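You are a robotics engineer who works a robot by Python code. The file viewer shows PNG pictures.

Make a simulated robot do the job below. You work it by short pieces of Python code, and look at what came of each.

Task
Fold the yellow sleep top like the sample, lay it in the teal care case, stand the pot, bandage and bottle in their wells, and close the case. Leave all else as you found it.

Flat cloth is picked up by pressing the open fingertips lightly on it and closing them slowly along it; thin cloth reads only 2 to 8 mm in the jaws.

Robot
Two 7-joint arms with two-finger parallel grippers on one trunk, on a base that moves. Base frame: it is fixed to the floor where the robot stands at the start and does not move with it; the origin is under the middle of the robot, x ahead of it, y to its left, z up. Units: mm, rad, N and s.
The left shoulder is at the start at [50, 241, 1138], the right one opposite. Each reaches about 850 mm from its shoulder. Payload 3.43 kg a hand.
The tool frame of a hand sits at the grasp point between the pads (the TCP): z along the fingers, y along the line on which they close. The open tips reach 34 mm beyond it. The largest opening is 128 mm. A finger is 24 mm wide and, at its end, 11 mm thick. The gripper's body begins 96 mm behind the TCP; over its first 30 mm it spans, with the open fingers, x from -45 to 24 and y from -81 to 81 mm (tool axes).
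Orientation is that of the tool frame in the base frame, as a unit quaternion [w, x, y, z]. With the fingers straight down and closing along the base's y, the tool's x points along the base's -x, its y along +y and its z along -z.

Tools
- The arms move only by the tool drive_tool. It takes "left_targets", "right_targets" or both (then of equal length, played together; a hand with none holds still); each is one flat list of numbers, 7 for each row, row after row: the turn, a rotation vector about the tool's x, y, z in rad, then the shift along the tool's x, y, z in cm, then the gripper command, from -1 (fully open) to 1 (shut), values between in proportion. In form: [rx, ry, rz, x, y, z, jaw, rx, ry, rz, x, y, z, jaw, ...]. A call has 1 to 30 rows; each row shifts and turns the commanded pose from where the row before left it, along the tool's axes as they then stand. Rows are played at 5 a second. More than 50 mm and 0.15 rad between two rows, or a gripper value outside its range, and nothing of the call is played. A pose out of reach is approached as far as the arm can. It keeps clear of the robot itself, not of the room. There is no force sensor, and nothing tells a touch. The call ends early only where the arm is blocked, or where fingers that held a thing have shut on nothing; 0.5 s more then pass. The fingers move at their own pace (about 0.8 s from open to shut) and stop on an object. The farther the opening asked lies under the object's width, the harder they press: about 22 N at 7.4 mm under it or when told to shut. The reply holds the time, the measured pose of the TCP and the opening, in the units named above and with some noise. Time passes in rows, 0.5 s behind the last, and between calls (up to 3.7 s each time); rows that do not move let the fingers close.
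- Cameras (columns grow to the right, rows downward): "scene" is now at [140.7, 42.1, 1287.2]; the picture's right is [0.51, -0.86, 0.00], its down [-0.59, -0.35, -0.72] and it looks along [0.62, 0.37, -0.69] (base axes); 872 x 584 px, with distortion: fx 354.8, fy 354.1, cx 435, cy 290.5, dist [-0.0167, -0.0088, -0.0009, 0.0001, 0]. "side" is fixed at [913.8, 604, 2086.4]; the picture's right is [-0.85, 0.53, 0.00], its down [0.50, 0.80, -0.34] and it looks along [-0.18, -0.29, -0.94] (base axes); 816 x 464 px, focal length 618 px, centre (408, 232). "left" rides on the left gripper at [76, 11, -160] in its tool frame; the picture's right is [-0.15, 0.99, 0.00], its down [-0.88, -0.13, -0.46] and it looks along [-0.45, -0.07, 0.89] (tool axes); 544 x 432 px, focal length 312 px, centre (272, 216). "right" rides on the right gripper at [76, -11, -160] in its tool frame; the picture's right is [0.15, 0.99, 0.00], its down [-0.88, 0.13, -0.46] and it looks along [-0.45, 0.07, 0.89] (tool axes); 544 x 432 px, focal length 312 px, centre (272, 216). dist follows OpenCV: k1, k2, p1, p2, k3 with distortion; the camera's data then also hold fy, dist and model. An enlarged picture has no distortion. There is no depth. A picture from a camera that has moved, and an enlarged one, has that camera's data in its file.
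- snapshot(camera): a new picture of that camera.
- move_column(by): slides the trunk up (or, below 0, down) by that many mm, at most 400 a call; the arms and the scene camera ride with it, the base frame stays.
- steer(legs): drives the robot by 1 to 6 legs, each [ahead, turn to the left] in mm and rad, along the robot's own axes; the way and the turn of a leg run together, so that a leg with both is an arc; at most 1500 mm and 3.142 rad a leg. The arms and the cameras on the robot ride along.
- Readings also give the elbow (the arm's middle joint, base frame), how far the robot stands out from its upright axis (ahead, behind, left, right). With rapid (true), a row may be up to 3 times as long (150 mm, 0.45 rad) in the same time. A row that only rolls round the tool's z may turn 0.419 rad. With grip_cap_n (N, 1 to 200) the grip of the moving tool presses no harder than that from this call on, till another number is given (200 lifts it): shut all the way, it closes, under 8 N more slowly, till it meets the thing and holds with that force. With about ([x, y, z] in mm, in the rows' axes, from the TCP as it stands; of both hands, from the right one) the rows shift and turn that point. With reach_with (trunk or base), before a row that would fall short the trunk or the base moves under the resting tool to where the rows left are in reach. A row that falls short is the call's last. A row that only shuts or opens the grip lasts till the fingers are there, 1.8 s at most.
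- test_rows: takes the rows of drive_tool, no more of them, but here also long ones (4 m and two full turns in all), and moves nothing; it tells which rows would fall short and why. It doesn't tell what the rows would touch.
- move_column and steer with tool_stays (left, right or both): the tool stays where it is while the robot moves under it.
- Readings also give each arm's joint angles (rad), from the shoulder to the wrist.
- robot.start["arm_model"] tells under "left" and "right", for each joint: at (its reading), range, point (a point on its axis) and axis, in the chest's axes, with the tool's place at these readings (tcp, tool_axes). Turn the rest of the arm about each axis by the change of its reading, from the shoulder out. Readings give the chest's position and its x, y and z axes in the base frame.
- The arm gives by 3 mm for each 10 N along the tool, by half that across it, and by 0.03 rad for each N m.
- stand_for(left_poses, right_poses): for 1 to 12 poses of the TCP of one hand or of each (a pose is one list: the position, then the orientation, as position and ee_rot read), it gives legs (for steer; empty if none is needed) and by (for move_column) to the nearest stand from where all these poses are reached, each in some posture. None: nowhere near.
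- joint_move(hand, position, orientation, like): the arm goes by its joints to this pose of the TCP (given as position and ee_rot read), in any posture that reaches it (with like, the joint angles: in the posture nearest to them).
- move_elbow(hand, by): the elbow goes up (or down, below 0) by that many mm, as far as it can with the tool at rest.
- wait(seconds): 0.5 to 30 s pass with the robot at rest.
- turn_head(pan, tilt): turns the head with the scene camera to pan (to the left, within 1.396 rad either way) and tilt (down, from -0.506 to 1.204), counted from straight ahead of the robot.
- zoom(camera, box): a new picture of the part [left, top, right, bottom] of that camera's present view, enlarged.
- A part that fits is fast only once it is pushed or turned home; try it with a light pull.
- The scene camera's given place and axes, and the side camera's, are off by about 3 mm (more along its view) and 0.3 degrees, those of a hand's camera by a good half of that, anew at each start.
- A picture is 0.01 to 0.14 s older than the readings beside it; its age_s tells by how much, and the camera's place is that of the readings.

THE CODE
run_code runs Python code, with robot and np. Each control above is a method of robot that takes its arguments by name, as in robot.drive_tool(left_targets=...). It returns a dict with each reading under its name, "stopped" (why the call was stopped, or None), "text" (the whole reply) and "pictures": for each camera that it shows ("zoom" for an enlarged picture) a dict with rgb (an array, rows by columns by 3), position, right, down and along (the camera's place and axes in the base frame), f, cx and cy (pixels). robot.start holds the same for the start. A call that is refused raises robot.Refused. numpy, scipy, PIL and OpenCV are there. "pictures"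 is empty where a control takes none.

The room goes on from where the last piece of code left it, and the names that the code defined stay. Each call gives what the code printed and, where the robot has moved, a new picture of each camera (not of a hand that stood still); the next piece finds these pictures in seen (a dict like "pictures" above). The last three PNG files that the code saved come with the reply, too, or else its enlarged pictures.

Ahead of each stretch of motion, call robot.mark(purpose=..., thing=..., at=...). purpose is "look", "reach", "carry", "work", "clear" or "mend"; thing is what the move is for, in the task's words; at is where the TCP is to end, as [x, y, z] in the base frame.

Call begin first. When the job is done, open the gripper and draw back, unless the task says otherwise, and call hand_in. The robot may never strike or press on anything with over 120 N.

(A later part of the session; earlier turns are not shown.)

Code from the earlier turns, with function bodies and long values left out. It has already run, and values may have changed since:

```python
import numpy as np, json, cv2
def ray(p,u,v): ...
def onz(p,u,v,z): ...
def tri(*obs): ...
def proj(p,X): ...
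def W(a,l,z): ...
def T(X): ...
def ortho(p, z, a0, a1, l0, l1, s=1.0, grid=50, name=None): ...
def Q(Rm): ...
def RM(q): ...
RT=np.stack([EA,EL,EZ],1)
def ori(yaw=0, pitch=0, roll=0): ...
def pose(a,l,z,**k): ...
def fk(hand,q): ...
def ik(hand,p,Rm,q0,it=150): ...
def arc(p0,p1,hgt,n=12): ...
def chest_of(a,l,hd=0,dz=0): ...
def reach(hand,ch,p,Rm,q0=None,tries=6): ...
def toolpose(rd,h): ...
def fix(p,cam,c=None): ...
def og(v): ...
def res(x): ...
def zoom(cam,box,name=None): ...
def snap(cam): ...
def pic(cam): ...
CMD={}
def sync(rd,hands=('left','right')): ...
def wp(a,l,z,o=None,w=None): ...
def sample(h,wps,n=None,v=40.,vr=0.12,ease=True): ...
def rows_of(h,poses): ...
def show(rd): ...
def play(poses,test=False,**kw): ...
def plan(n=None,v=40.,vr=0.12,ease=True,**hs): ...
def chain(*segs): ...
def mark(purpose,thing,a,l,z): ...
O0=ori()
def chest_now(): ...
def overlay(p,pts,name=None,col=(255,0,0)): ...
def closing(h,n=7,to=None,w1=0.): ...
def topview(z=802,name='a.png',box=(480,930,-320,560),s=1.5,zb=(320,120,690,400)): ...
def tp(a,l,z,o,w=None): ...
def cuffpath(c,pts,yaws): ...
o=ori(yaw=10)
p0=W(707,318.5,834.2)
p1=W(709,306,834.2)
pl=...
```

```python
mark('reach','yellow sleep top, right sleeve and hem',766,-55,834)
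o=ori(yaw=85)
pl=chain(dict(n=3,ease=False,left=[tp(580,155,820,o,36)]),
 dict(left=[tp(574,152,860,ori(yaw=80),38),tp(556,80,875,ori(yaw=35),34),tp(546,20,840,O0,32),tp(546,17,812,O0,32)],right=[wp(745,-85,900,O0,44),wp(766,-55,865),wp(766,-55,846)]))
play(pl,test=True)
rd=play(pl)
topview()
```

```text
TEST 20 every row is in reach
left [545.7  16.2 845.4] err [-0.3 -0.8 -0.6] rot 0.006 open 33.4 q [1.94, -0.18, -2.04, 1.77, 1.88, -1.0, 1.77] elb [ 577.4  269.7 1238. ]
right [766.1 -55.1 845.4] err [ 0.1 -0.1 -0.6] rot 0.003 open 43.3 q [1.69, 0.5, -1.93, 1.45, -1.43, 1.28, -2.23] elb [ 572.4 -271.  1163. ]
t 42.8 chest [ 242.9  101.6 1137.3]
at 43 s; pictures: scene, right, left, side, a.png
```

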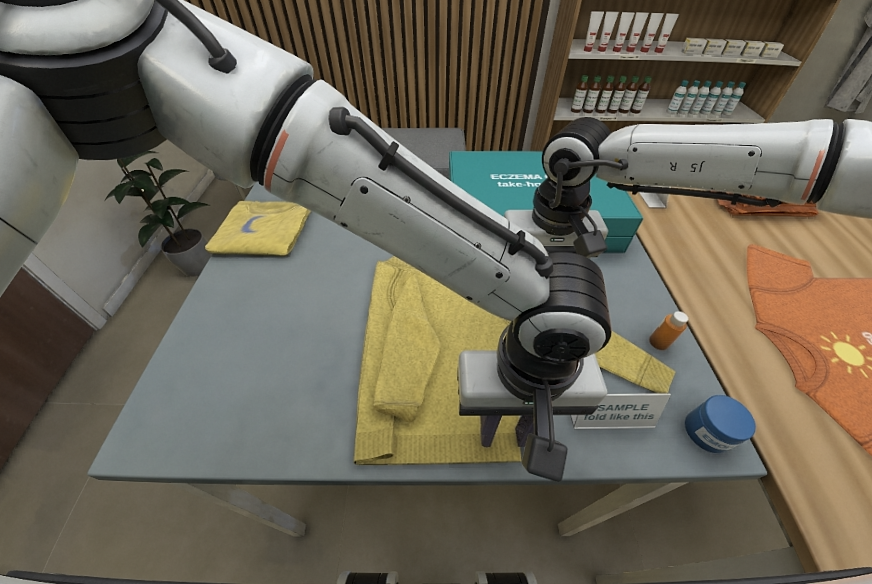

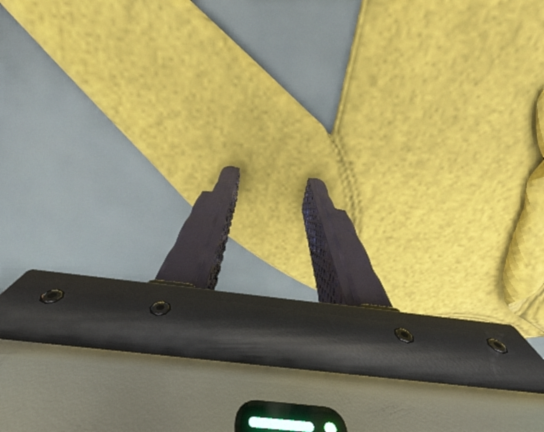

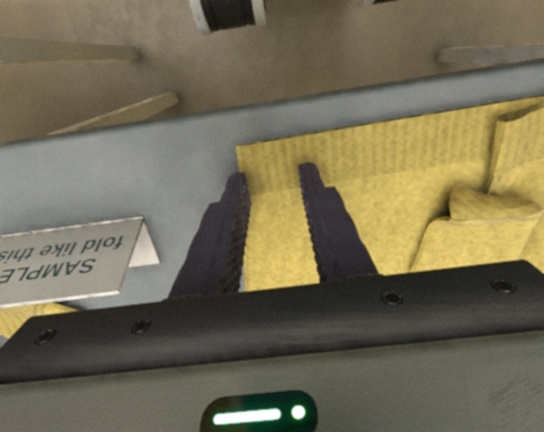

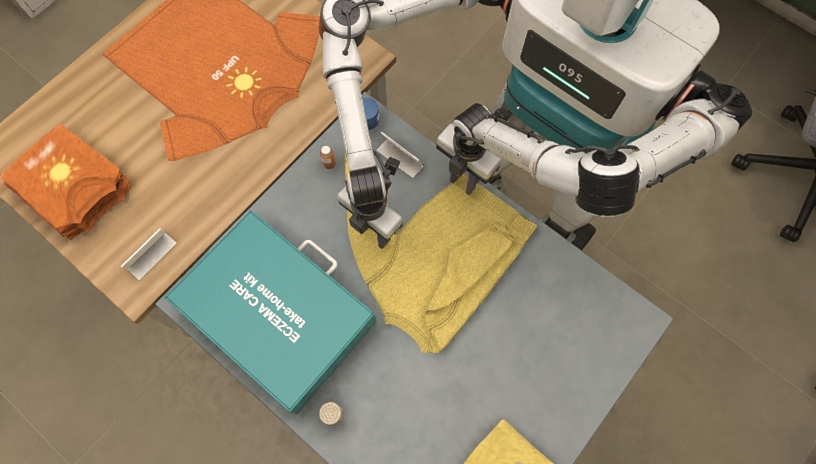

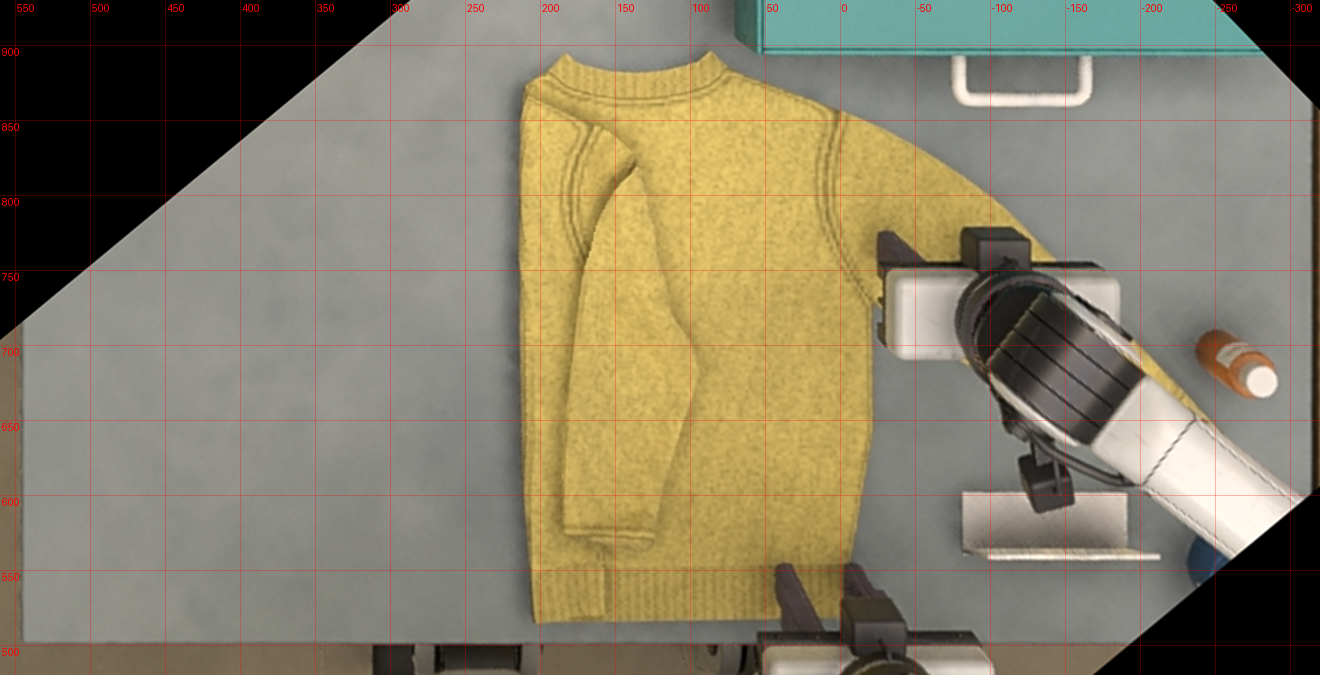

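```python
def pinch_rows(h,p0,p1,n=8,nd=3):
    p,o,w=CMD[h];out=[(p+(p0-p)*t,o,w) for t in np.sin(np.linspace(0,np.pi/2,nd+1)[1:])]
    return out+[(p0,o,w)]+[(p0+(p1-p0)*(i+1)/n,o,w*(1-(i+1)/n)) for i in range(n)]+[(p1,o,0)]*2
pl={'right':pinch_rows('right',W(766,-55,834),W(766,-36,834)),'left':pinch_rows('left',W(546,18,834.2),W(546,32,834.2))}
rd=play(pl)
topview()
```

```text
left [545.2  30.7 836.4] err [-0.8 -1.3  2.2] rot 0.005 open 4.0 q [1.94, -0.14, -2.07, 1.82, 1.84, -0.97, 1.79] elb [ 579.9  280.5 1237. ]
right [766.1 -36.  836.3] err [0.1 0.  2.3] rot 0.004 open 3.5 q [1.68, 0.44, -1.96, 1.42, -1.41, 1.25, -2.21] elb [ 580.1 -254.6 1162. ]
t 45.7 chest [ 242.1  101.6 1137.1]
at 46 s; pictures: scene, right, left, side, a.png
```

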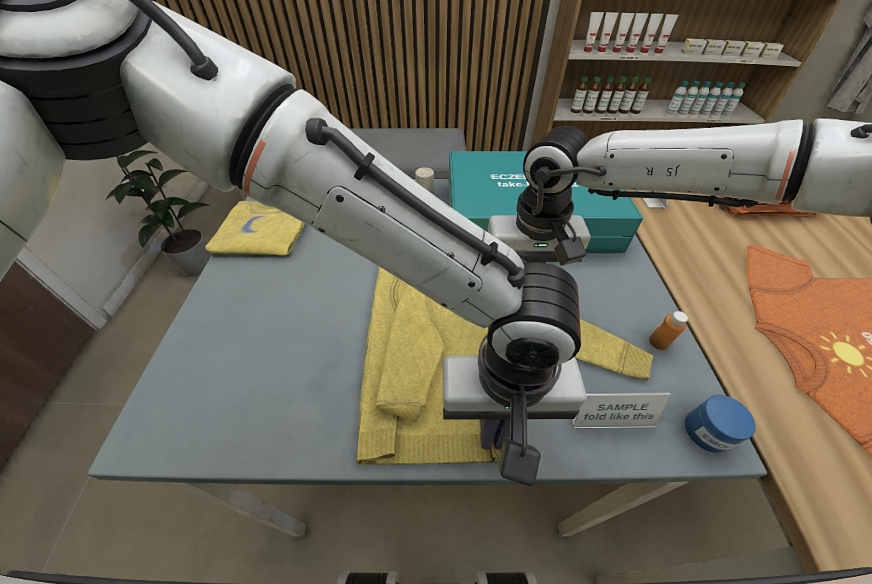

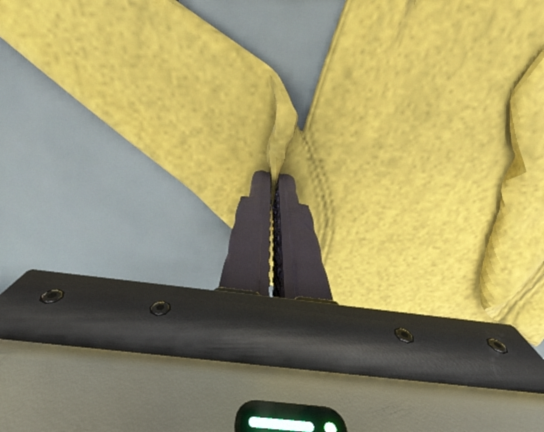

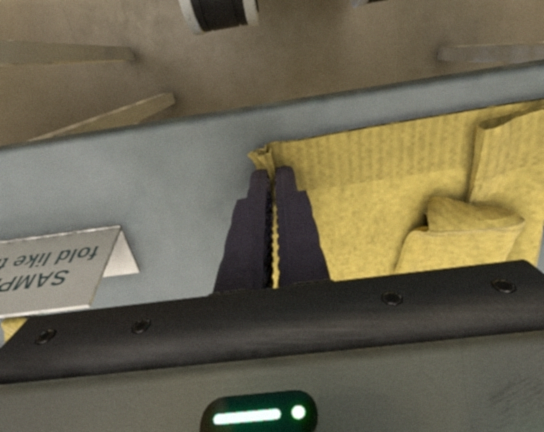

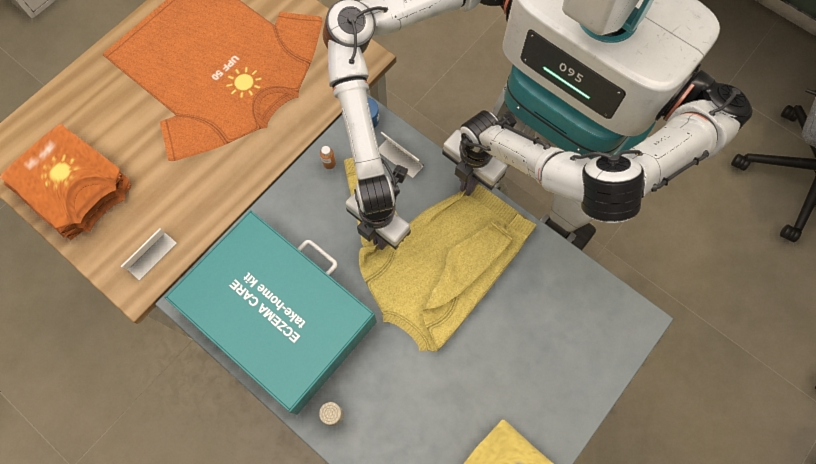

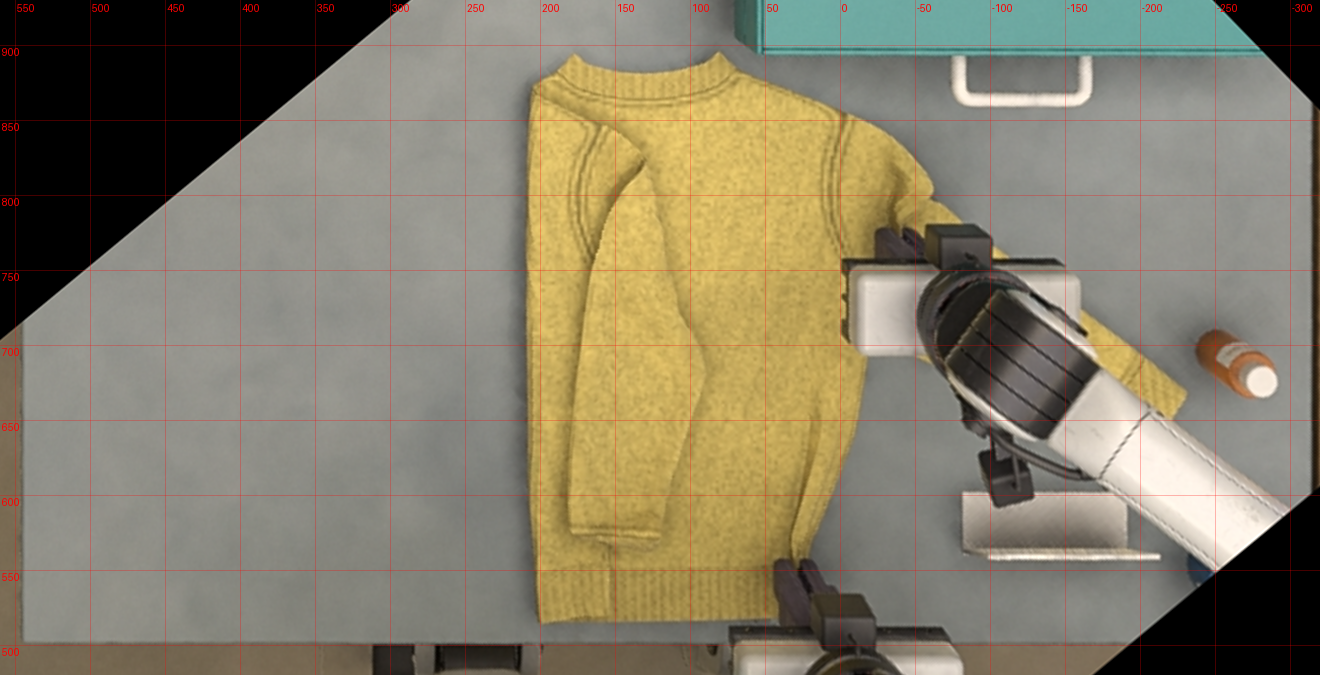

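```python
mark('work','yellow sleep top, right side fold',766,90,854)
pl=plan(n=14,right=[tp(766,-20,826,O0),tp(766,5,858,O0),tp(766,34,871,O0),tp(766,62,852,O0),tp(766,90,820,O0)],
 left=[tp(546,32,813,ori(roll=-8)),tp(546,36,824,ori(roll=-25)),tp(546,41,823,ori(roll=-40)),tp(546,43,815,ori(roll=-52))])
play(pl,test=True)
rd=play(pl)
topview()
```

```text
TEST 14 every row is in reach
left [545.7  69.6 835.6] err [-0.3 -0.2 -0.3] rot 0.004 open 4.0 q [1.57, 0.65, -2.18, 2.2, 0.87, -0.2, 1.92] elb [ 549.1  517.8 1127. ]
right [765.4  90.3 852.7] err [-0.6  0.3 -1.3] rot 0.000 open 3.5 q [1.66, 0.1, -1.89, 1.19, -1.37, 1.32, -2.1] elb [ 602.9 -152.5 1159. ]
t 48.9 chest [ 242.7  101.8 1138.9]
at 49 s; pictures: scene, right, left, side, a.png
```

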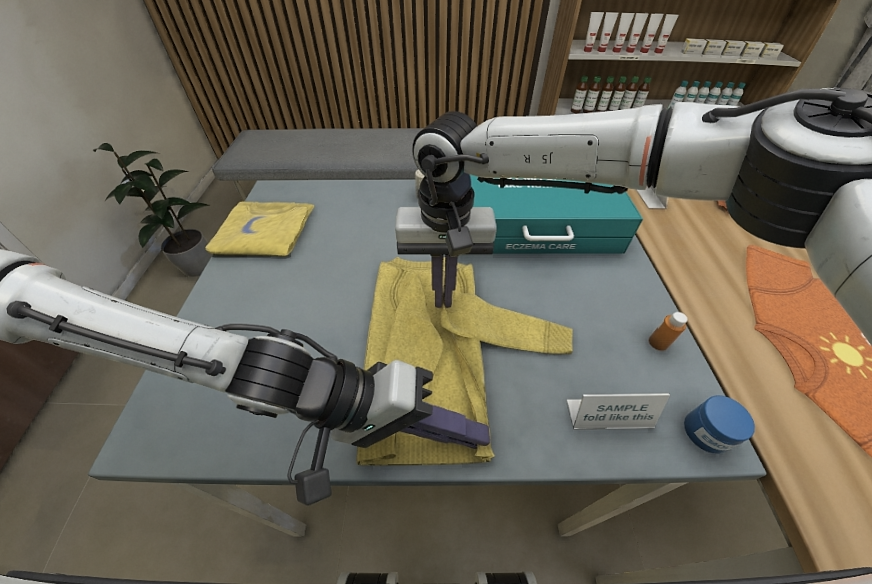

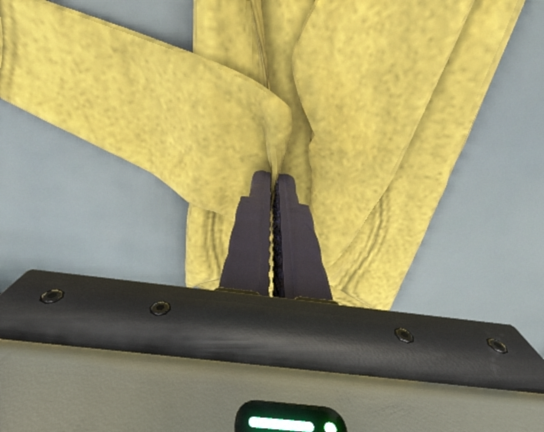

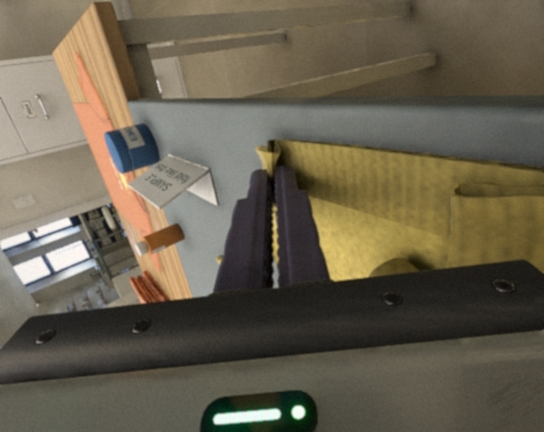

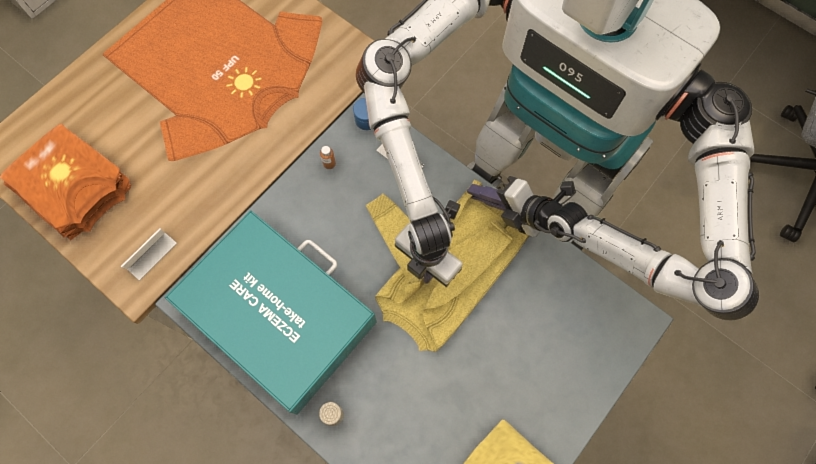

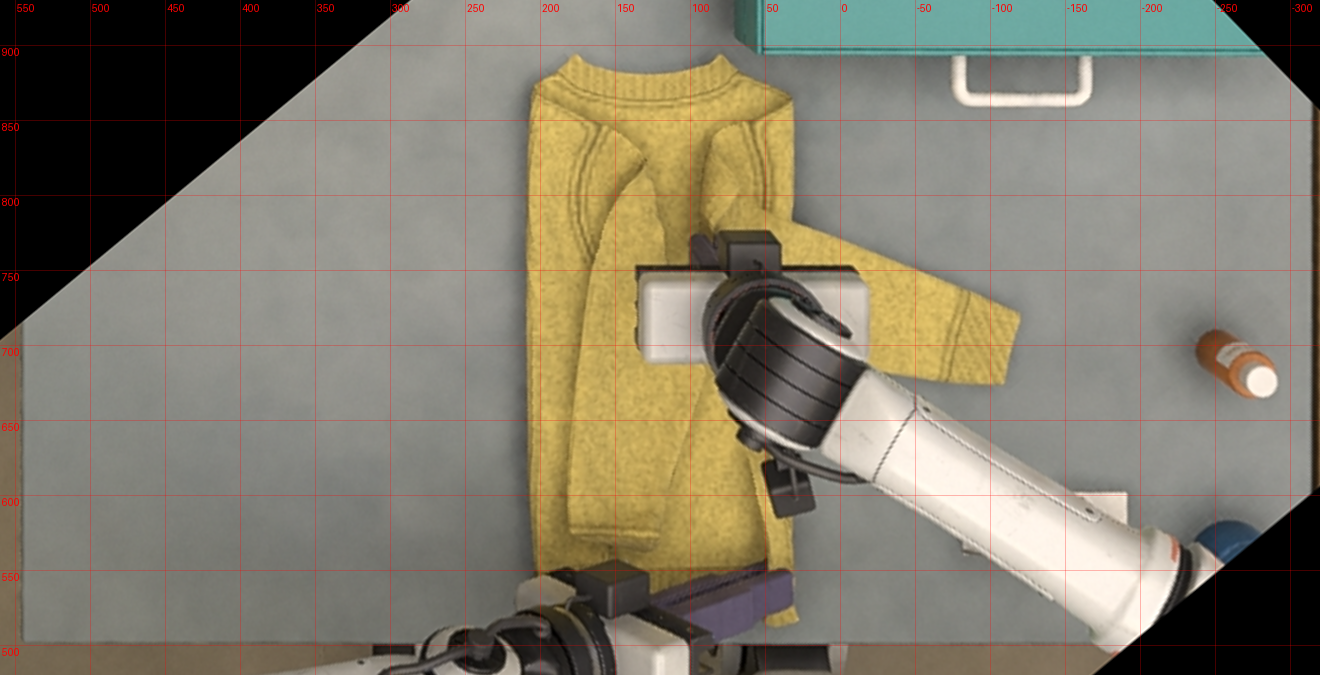

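```python
o=ori(roll=-52)
pl=chain(dict(n=2,right=[tp(766,100,818,O0)],left=[tp(546,53,817,o)]),
 dict(n=2,ease=False,right=[tp(766,100,820,O0,26)],left=[tp(546,56,820,o,22)]),
 dict(n=2,ease=False,right=[tp(766,100,824,O0,30)],left=[tp(546,61,823,o,26)]),
 dict(right=[tp(762,96,868,O0,34),tp(730,-10,880,ori(yaw=-5),34),tp(703,-78,850,ori(yaw=-10),33)],left=[tp(548,92,852,ori(roll=-47),30),tp(600,200,905,ori(roll=-20,yaw=-15),36),tp(700,320,915,ori(yaw=-50),40)]))
play(pl,test=True)
robot.mark(purpose='work',thing='yellow sleep top, right side fold',at=[float(v) for v in W(766,100,852)])
rd=play({h:v[:6] for h,v in pl.items()})
mark('reach','yellow sleep top, right cuff',703,-80,834)
rd=play({h:v[6:] for h,v in pl.items()})
topview()
```

```text
TEST 21 every row is in reach
left [545.9  87.5 843.9] err [-0.1 -0.3 -0. ] rot 0.001 open 26.8 q [1.66, 0.7, -2.26, 2.24, 0.91, -0.14, 1.89] elb [ 541.2  528.8 1147. ]
right [765.8 100.  857.1] err [-0.2 -0.  -0.9] rot 0.002 open 28.2 q [1.66, 0.07, -1.88, 1.16, -1.36, 1.33, -2.1] elb [ 602.9 -143.  1160. ]
t 51.1 chest [ 242.7  101.6 1138.9]
left [699.8 319.9 949. ] err [-0.2 -0.1  0. ] rot 0.004 open 38.7 q [1.89, 0.81, -1.83, 1.8, 1.78, -1.5, 0.09] elb [ 511.3  552.7 1204. ]
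right [703.  -78.1 883.6] err [-0.  -0.1 -0.4] rot 0.007 open 32.1 q [1.82, 0.68, -1.96, 1.78, -1.42, 1.31, -1.93] elb [ 539.1 -319.9 1193. ]
t 56.1 chest [ 242.7  101.6 1136.8]
at 56 s; pictures: scene, right, left, side, a.png
```

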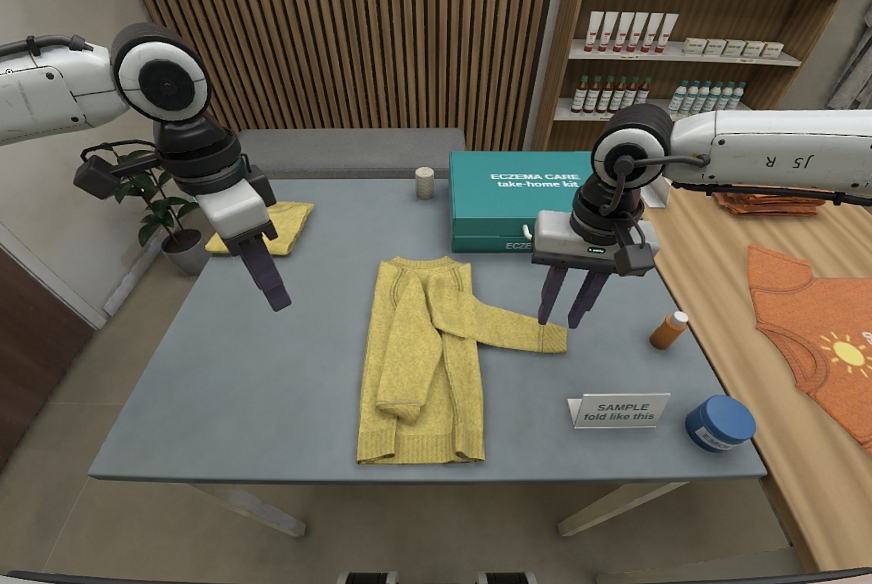

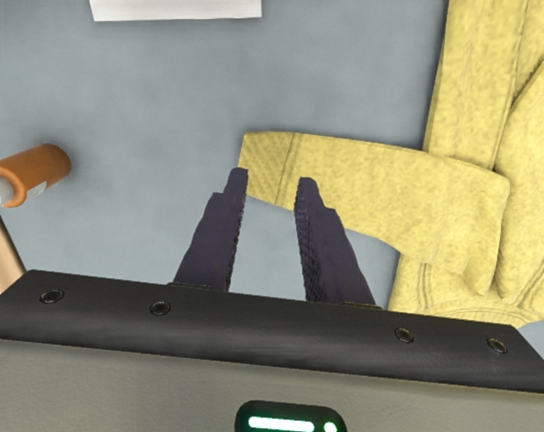

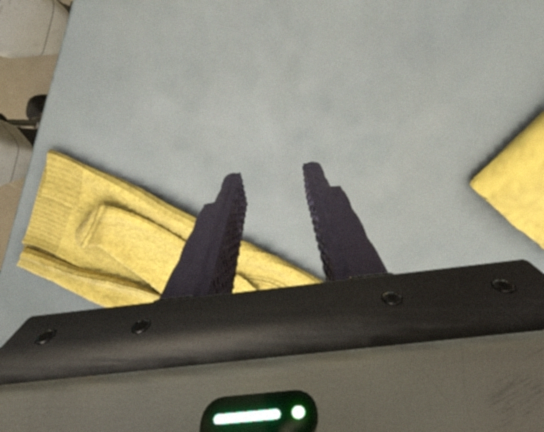

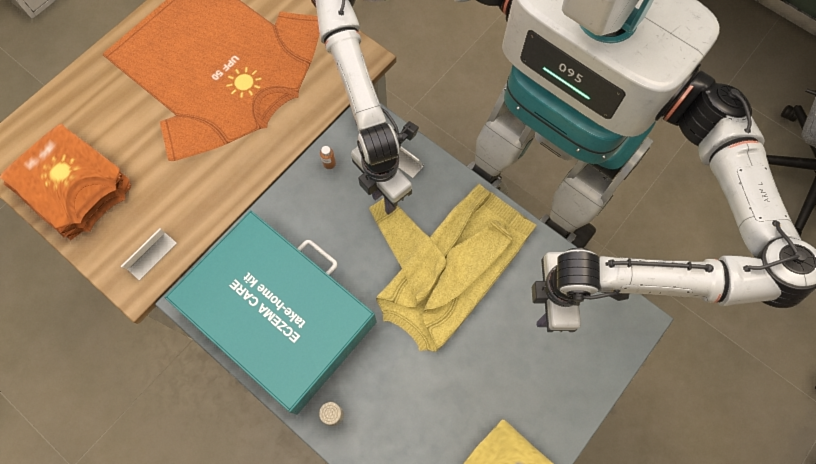

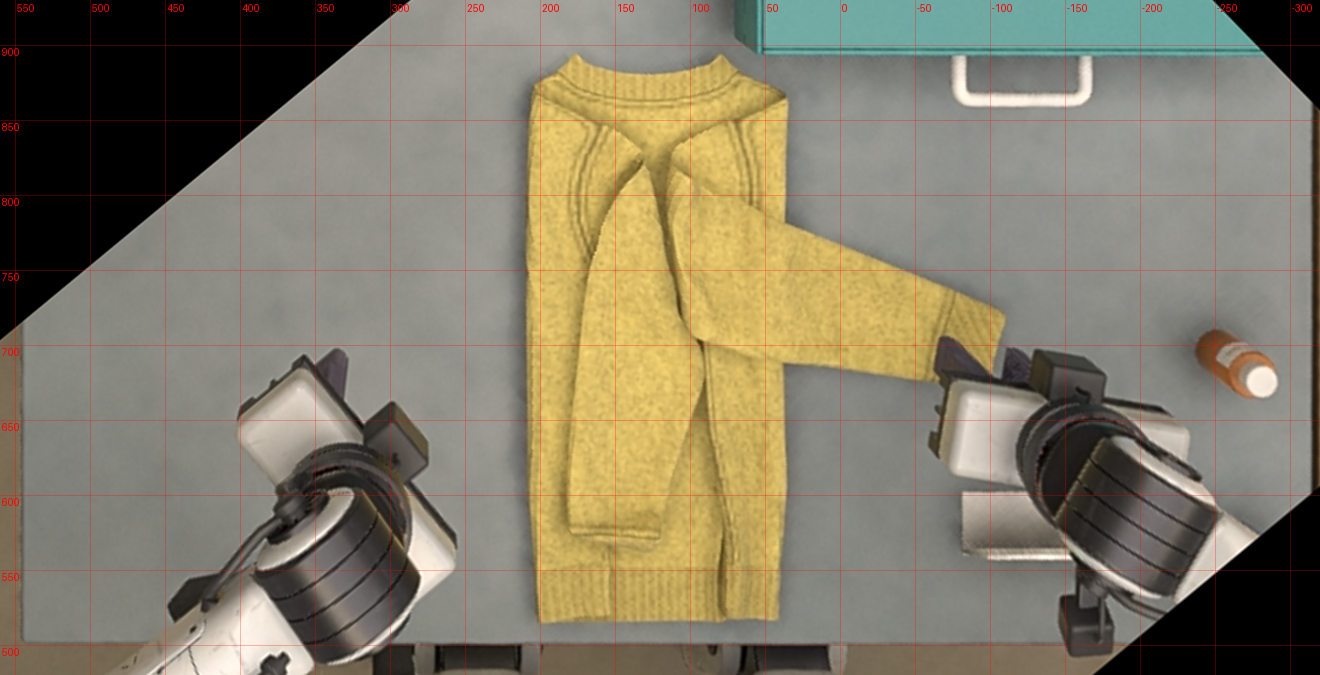

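```python
o=ori(yaw=-10)
pl=chain(dict(n=2,ease=False,right=[wp(703.5,-77,852,o,32)]))
sv=list(CMD['right']);CMD['right']=list(pl['right'][-1]);pl['right']+=pinch_rows('right',W(703.5,-77,834),W(706,-63,834));CMD['right']=sv
rd=play(pl)
pl=plan(v=34,right=[tp(710,-40,845,ori(yaw=-14)),tp(722,14,915,ori(yaw=-30)),tp(740,106,975,ori(yaw=-60)),tp(700,144,944,ori(yaw=-85)),tp(635,120,880,ori(yaw=-88,roll=10)),tp(584,91,822,ori(yaw=-85,roll=28))])
play(pl,test=True)
```

```text
left [699.5 320.1 949.2] err [-0.5  0.1  0.2] rot 0.002 open 38.7 q [1.89, 0.81, -1.83, 1.8, 1.78, -1.5, 0.09] elb [ 511.6  553.6 1204. ]
right [706.7 -62.7 836.5] err [0.7 0.3 2.5] rot 0.005 open 4.2 q [1.72, 0.61, -1.98, 1.73, -1.5, 1.24, -1.89] elb [ 555.2 -303.2 1169. ]
t 59.7 chest [ 242.4  101.7 1136.8]
TEST 23 every row is in reach
at 60 s; pictures: scene, right, side
```

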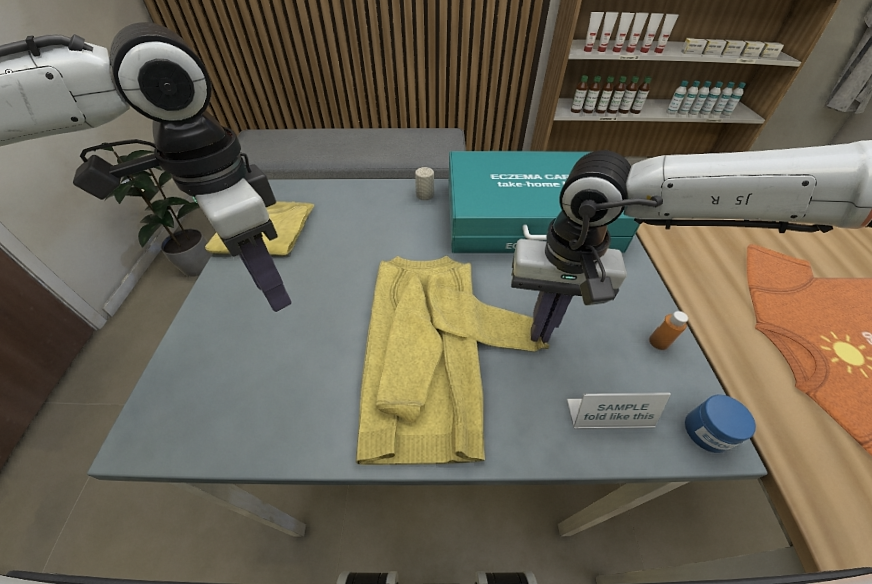

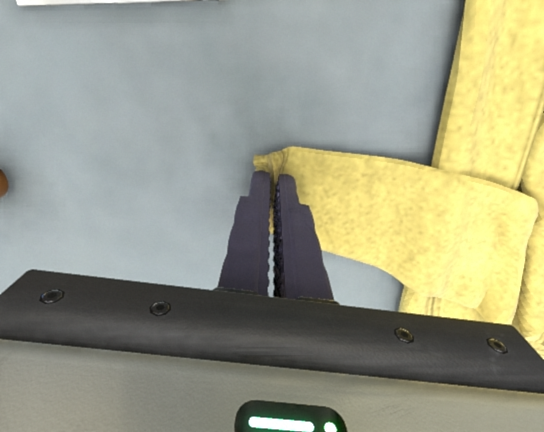

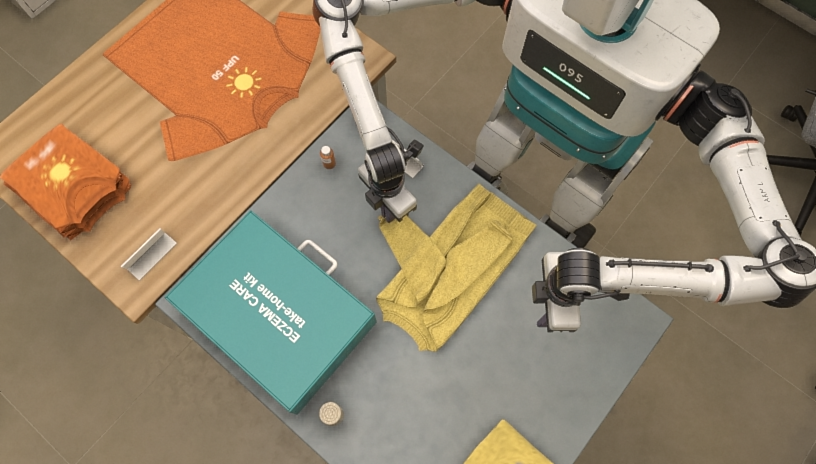

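```python
mark('work','yellow sleep top, right sleeve',568,91,852)
pl['left']=sample('left',[wp(770,345,940,ori(yaw=-85),40)],n=12)
rd=play(pl)
topview()
```

```text
left [769.6 344.8 940. ] err [-0.4 -0.2  0. ] rot 0.006 open 38.7 q [1.8, 0.71, -1.81, 1.47, 1.76, -1.51, -0.75] elb [ 534.6  531.1 1191. ]
right [568.6  89.2 851.5] err [ 0.5 -0.4 -0.5] rot 0.003 open 3.5 q [2.08, -0.09, -2.19, 2.3, -2.04, 1.07, 0.86] elb [ 566.1  -95.8 1279. ]
t 64.7 chest [ 242.8  101.5 1138.6]
at 65 s; pictures: scene, right, left, side, a.png
```

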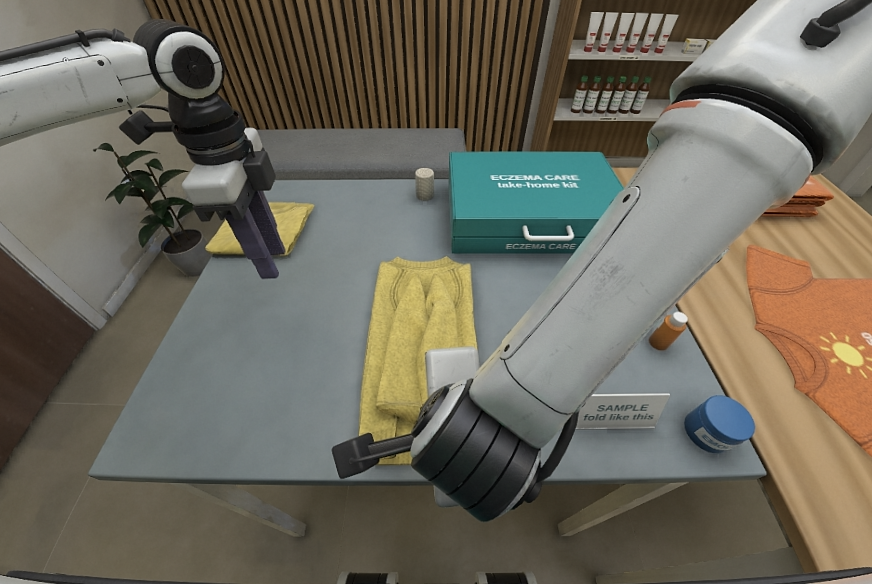

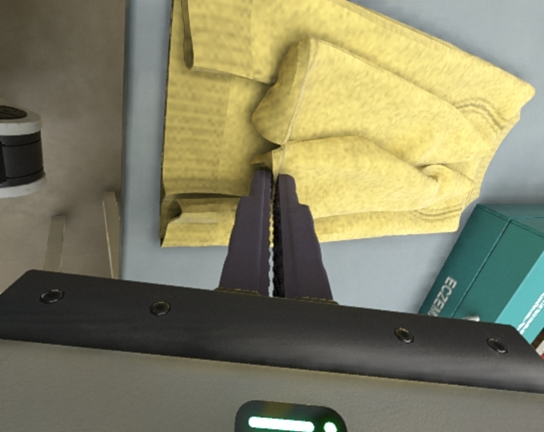

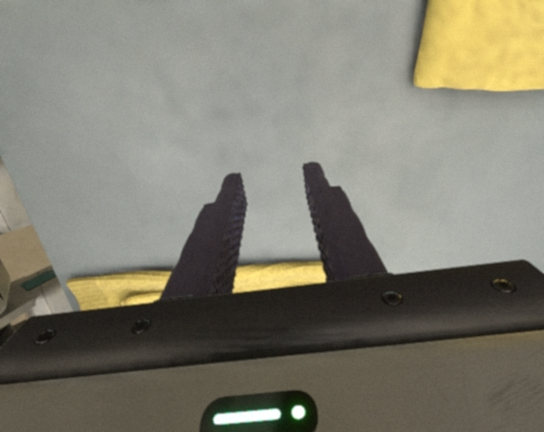

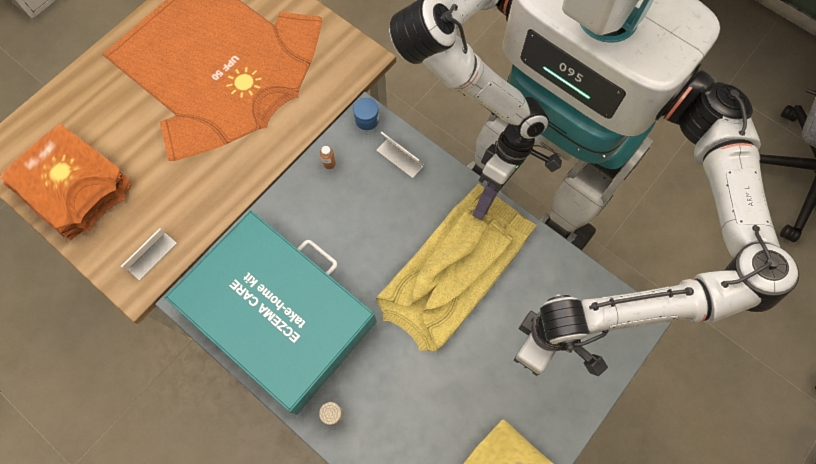

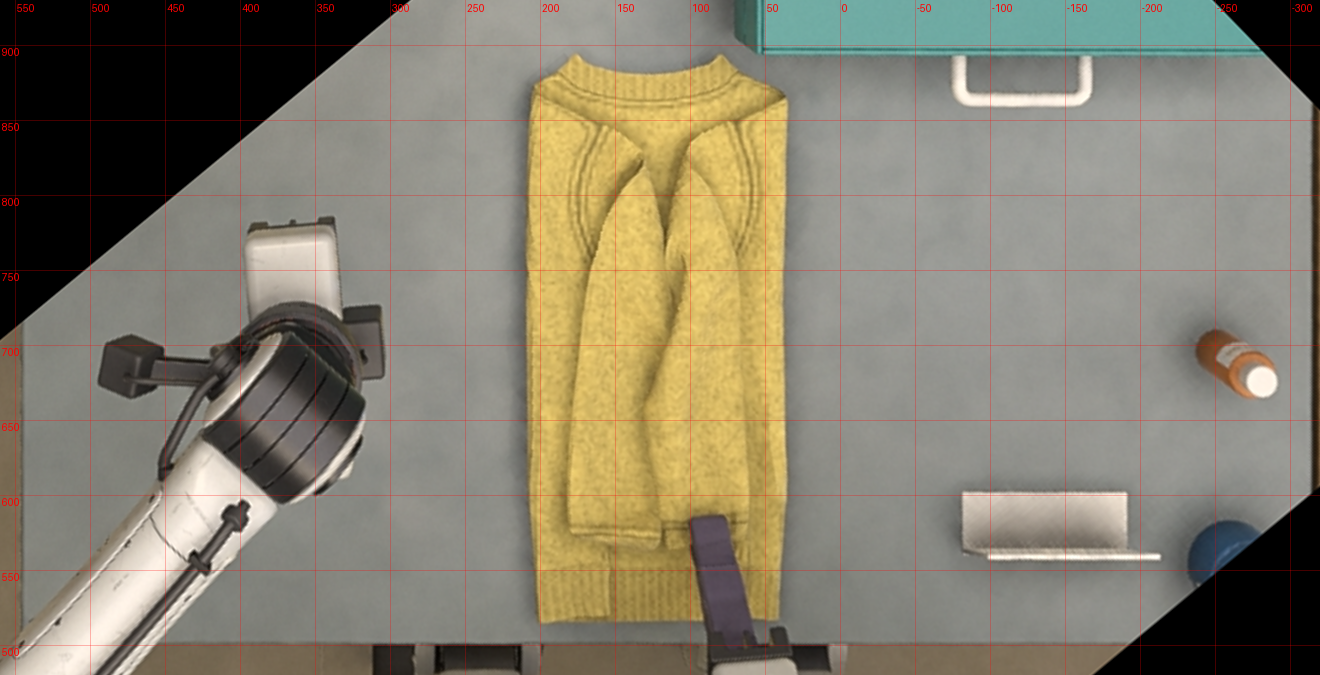

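```python
o=ori(yaw=-85,roll=28)
OL=ori(yaw=-90,pitch=7,roll=-4);OR=ori(yaw=-90,pitch=-8,roll=-4)
print(RT.T@OL[:,2],RT.T@OR[:,2],(RT.T@OL[:,1]).round(2).tolist())
pl=chain(dict(n=2,ease=False,right=[tp(581,91,823,o,24)]),dict(n=2,ease=False,right=[tp(566,91,824,o,28)]),
 dict(right=[tp(556,88,850,o,30),tp(600,70,885,ori(yaw=-88,roll=15),34),tp(790,52,880,OR,34),tp(846,53,835,OR,34)],left=[tp(800,280,895,ori(yaw=-88,pitch=4),36),tp(845,205,865,OL,34),tp(855,190,835,OL,34)]))
play(pl,test=True)
full=chain(dict(right=[tp(556,88,850,o,30),tp(600,70,885,ori(yaw=-88,roll=15),34),tp(790,52,880,OR,34),tp(846,53,803,OR,34)],left=[tp(800,280,895,ori(yaw=-88,pitch=4),36),tp(845,205,865,OL,34),tp(855,190,803,OL,34)]),
 dict(right=[tp(710,53,945,ori(yaw=-90,pitch=-8,roll=10)),tp(572,53,835,ori(yaw=-90,pitch=-8,roll=18)),tp(535,53,840,ori(yaw=-90,pitch=-8,roll=10))],left=[tp(710,190,945,ori(yaw=-90,pitch=7,roll=10)),tp(572,190,835,ori(yaw=-90,pitch=7,roll=18)),tp(535,190,840,ori(yaw=-90,pitch=7,roll=10))]))
play(full,test=True)
```

```text
[-0.1 -0.1 -1. ] [-0.1  0.1 -1. ] [1.0, -0.01, -0.07]
TEST 16 every row is in reach
TEST 27 every row is in reach
at 65 s; pictures: scene, side
```

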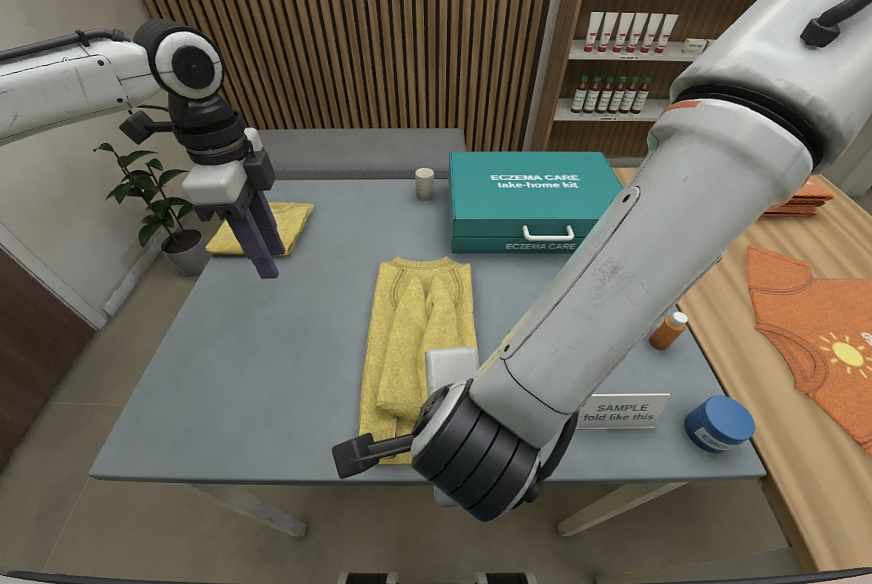

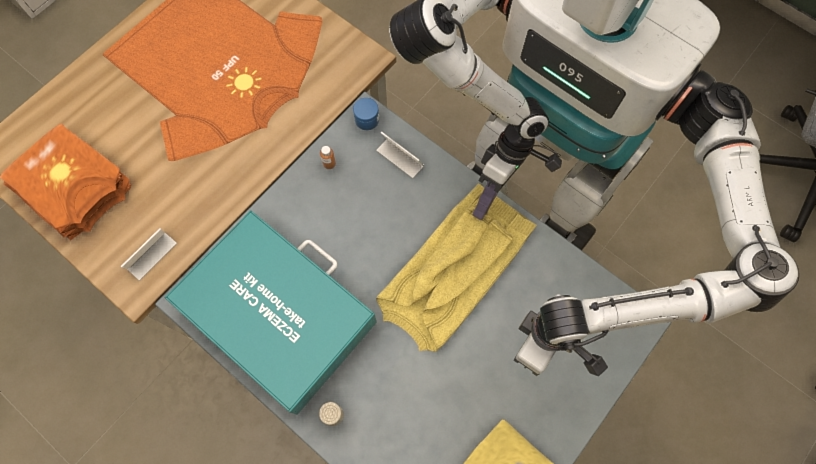

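```python
mark('clear','yellow sleep top, right cuff',550,90,854)
rd=play({'right':pl['right'][:4]})
mark('reach','yellow sleep top, shoulders',846,53,836)
rd=play({h:v[4:] for h,v in pl.items()})
topview()
```

```text
left [769.6 345.  940.1] err [-0.4 -0.   0.1] rot 0.006 open 38.7 q [1.8, 0.71, -1.81, 1.47, 1.76, -1.51, -0.75] elb [ 534.6  531.1 1191. ]
right [550.1  89.4 853.3] err [-0.  -0.2 -0.7] rot 0.003 open 26.2 q [2.08, -0.12, -2.16, 2.34, -2.03, 1.12, 0.91] elb [ 564.8  -86.9 1278. ]
t 66.7 chest [ 242.8  101.6 1138.5]
left [856.8 194.3 868.4] err [-0.5  0.2 -0.3] rot 0.001 open 35.9 q [1.55, 0.09, -1.72, 0.61, 1.83, -1.47, -1.08] elb [ 602.9  351.9 1130. ]
right [847.9  49.5 867.6] err [-0.5  1.2 -1. ] rot 0.004 open 35.2 q [1.61, 0.01, -1.94, 0.6, -1.07, 1.39, -1.05] elb [ 603.3 -123.1 1145. ]
t 69.6 chest [ 242.7  101.6 1138.1]
at 70 s; pictures: scene, right, left, side, a.png
```

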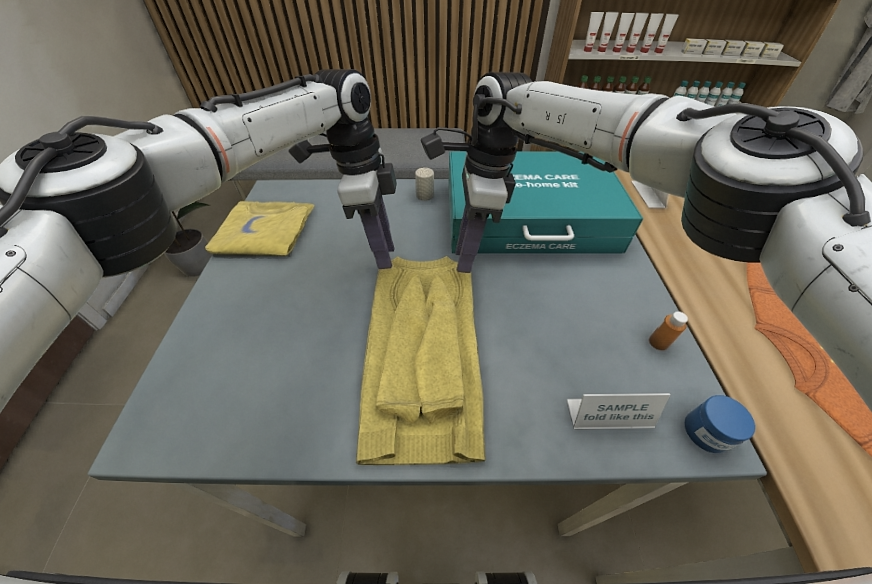

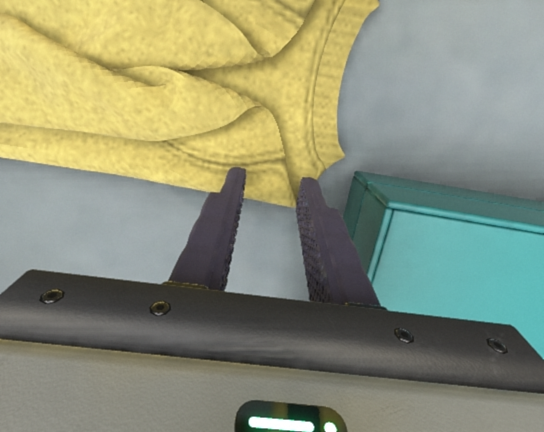

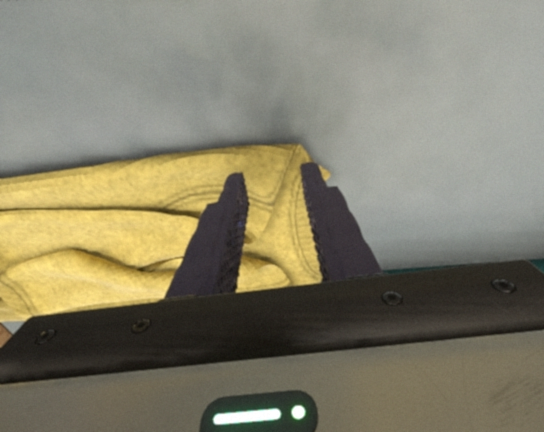

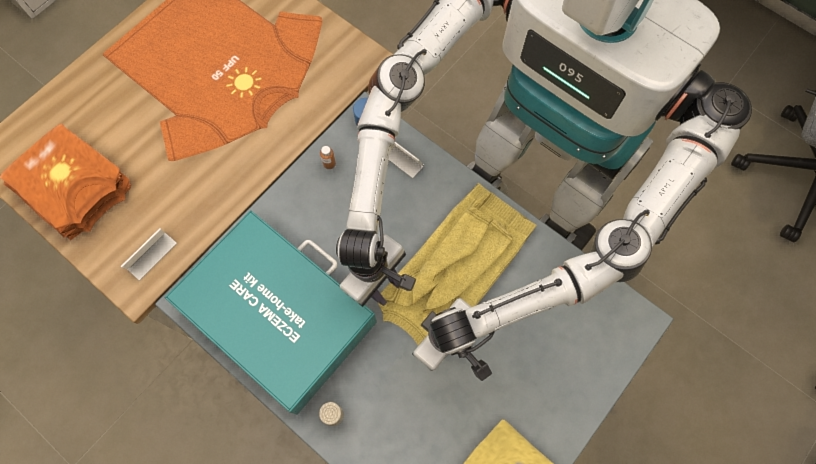

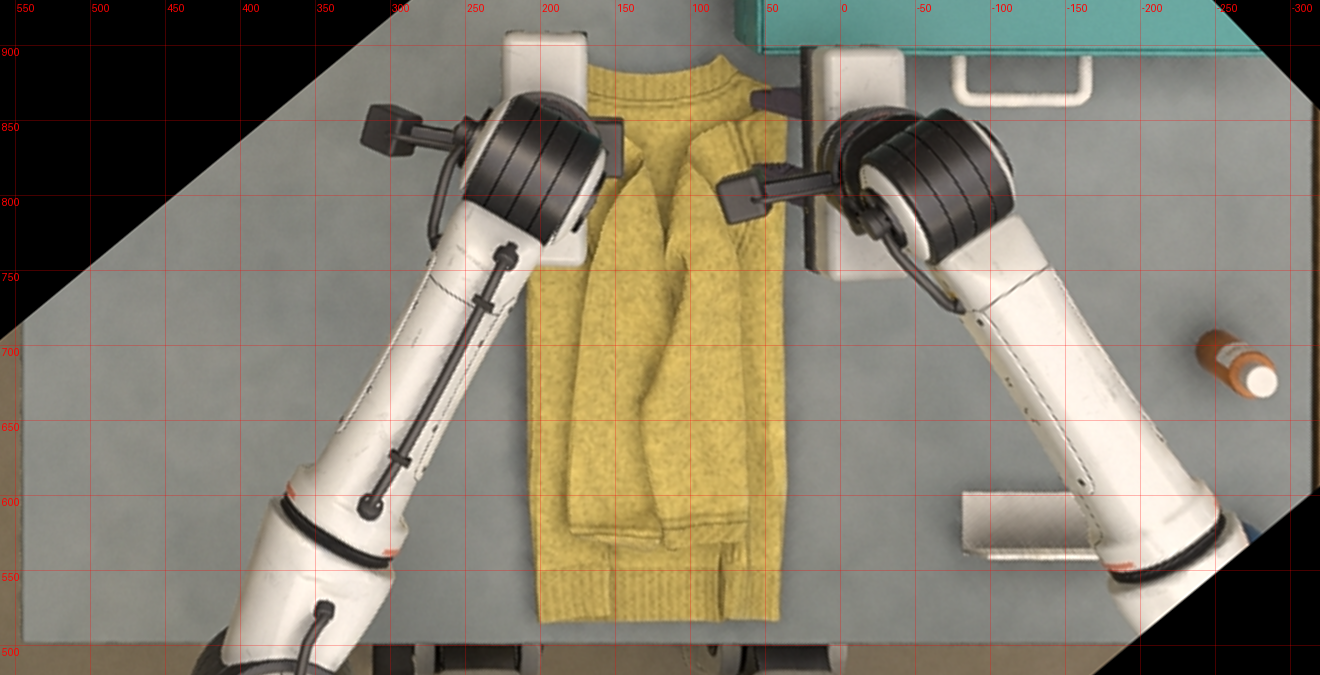

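```python
OL=ori(yaw=-90,pitch=4,roll=-5);OR=ori(yaw=-90,pitch=-4,roll=-5)
pl=plan(n=5,left=[tp(858,192,816,OL,34),tp(858,192,803,OL,34)],right=[tp(851,52,816,OR,34),tp(851,52,803,OR,34)])
rd=play(pl)
zoom('left',[190,100,360,235],'b.png');zoom('right',[190,100,360,235],'c.png')
```

```text
left [860.6 194.2 837.7] err [-0.4 -0.1  0.9] rot 0.004 open 33.9 q [1.49, -0.05, -1.73, 0.35, 1.79, -1.5, -1.18] elb [ 599.6  307.6 1109. ]
right [853.8  50.2 838. ] err [-0.1  0.5  1.2] rot 0.004 open 34.1 q [1.5, -0.2, -1.99, 0.21, -1.09, 1.48, -1.19] elb [ 592.4  -61.4 1109.1]
t 71.5 chest [ 242.2  101.6 1138. ]
at 72 s; pictures: scene, right, left, side, b.png, c.png
```

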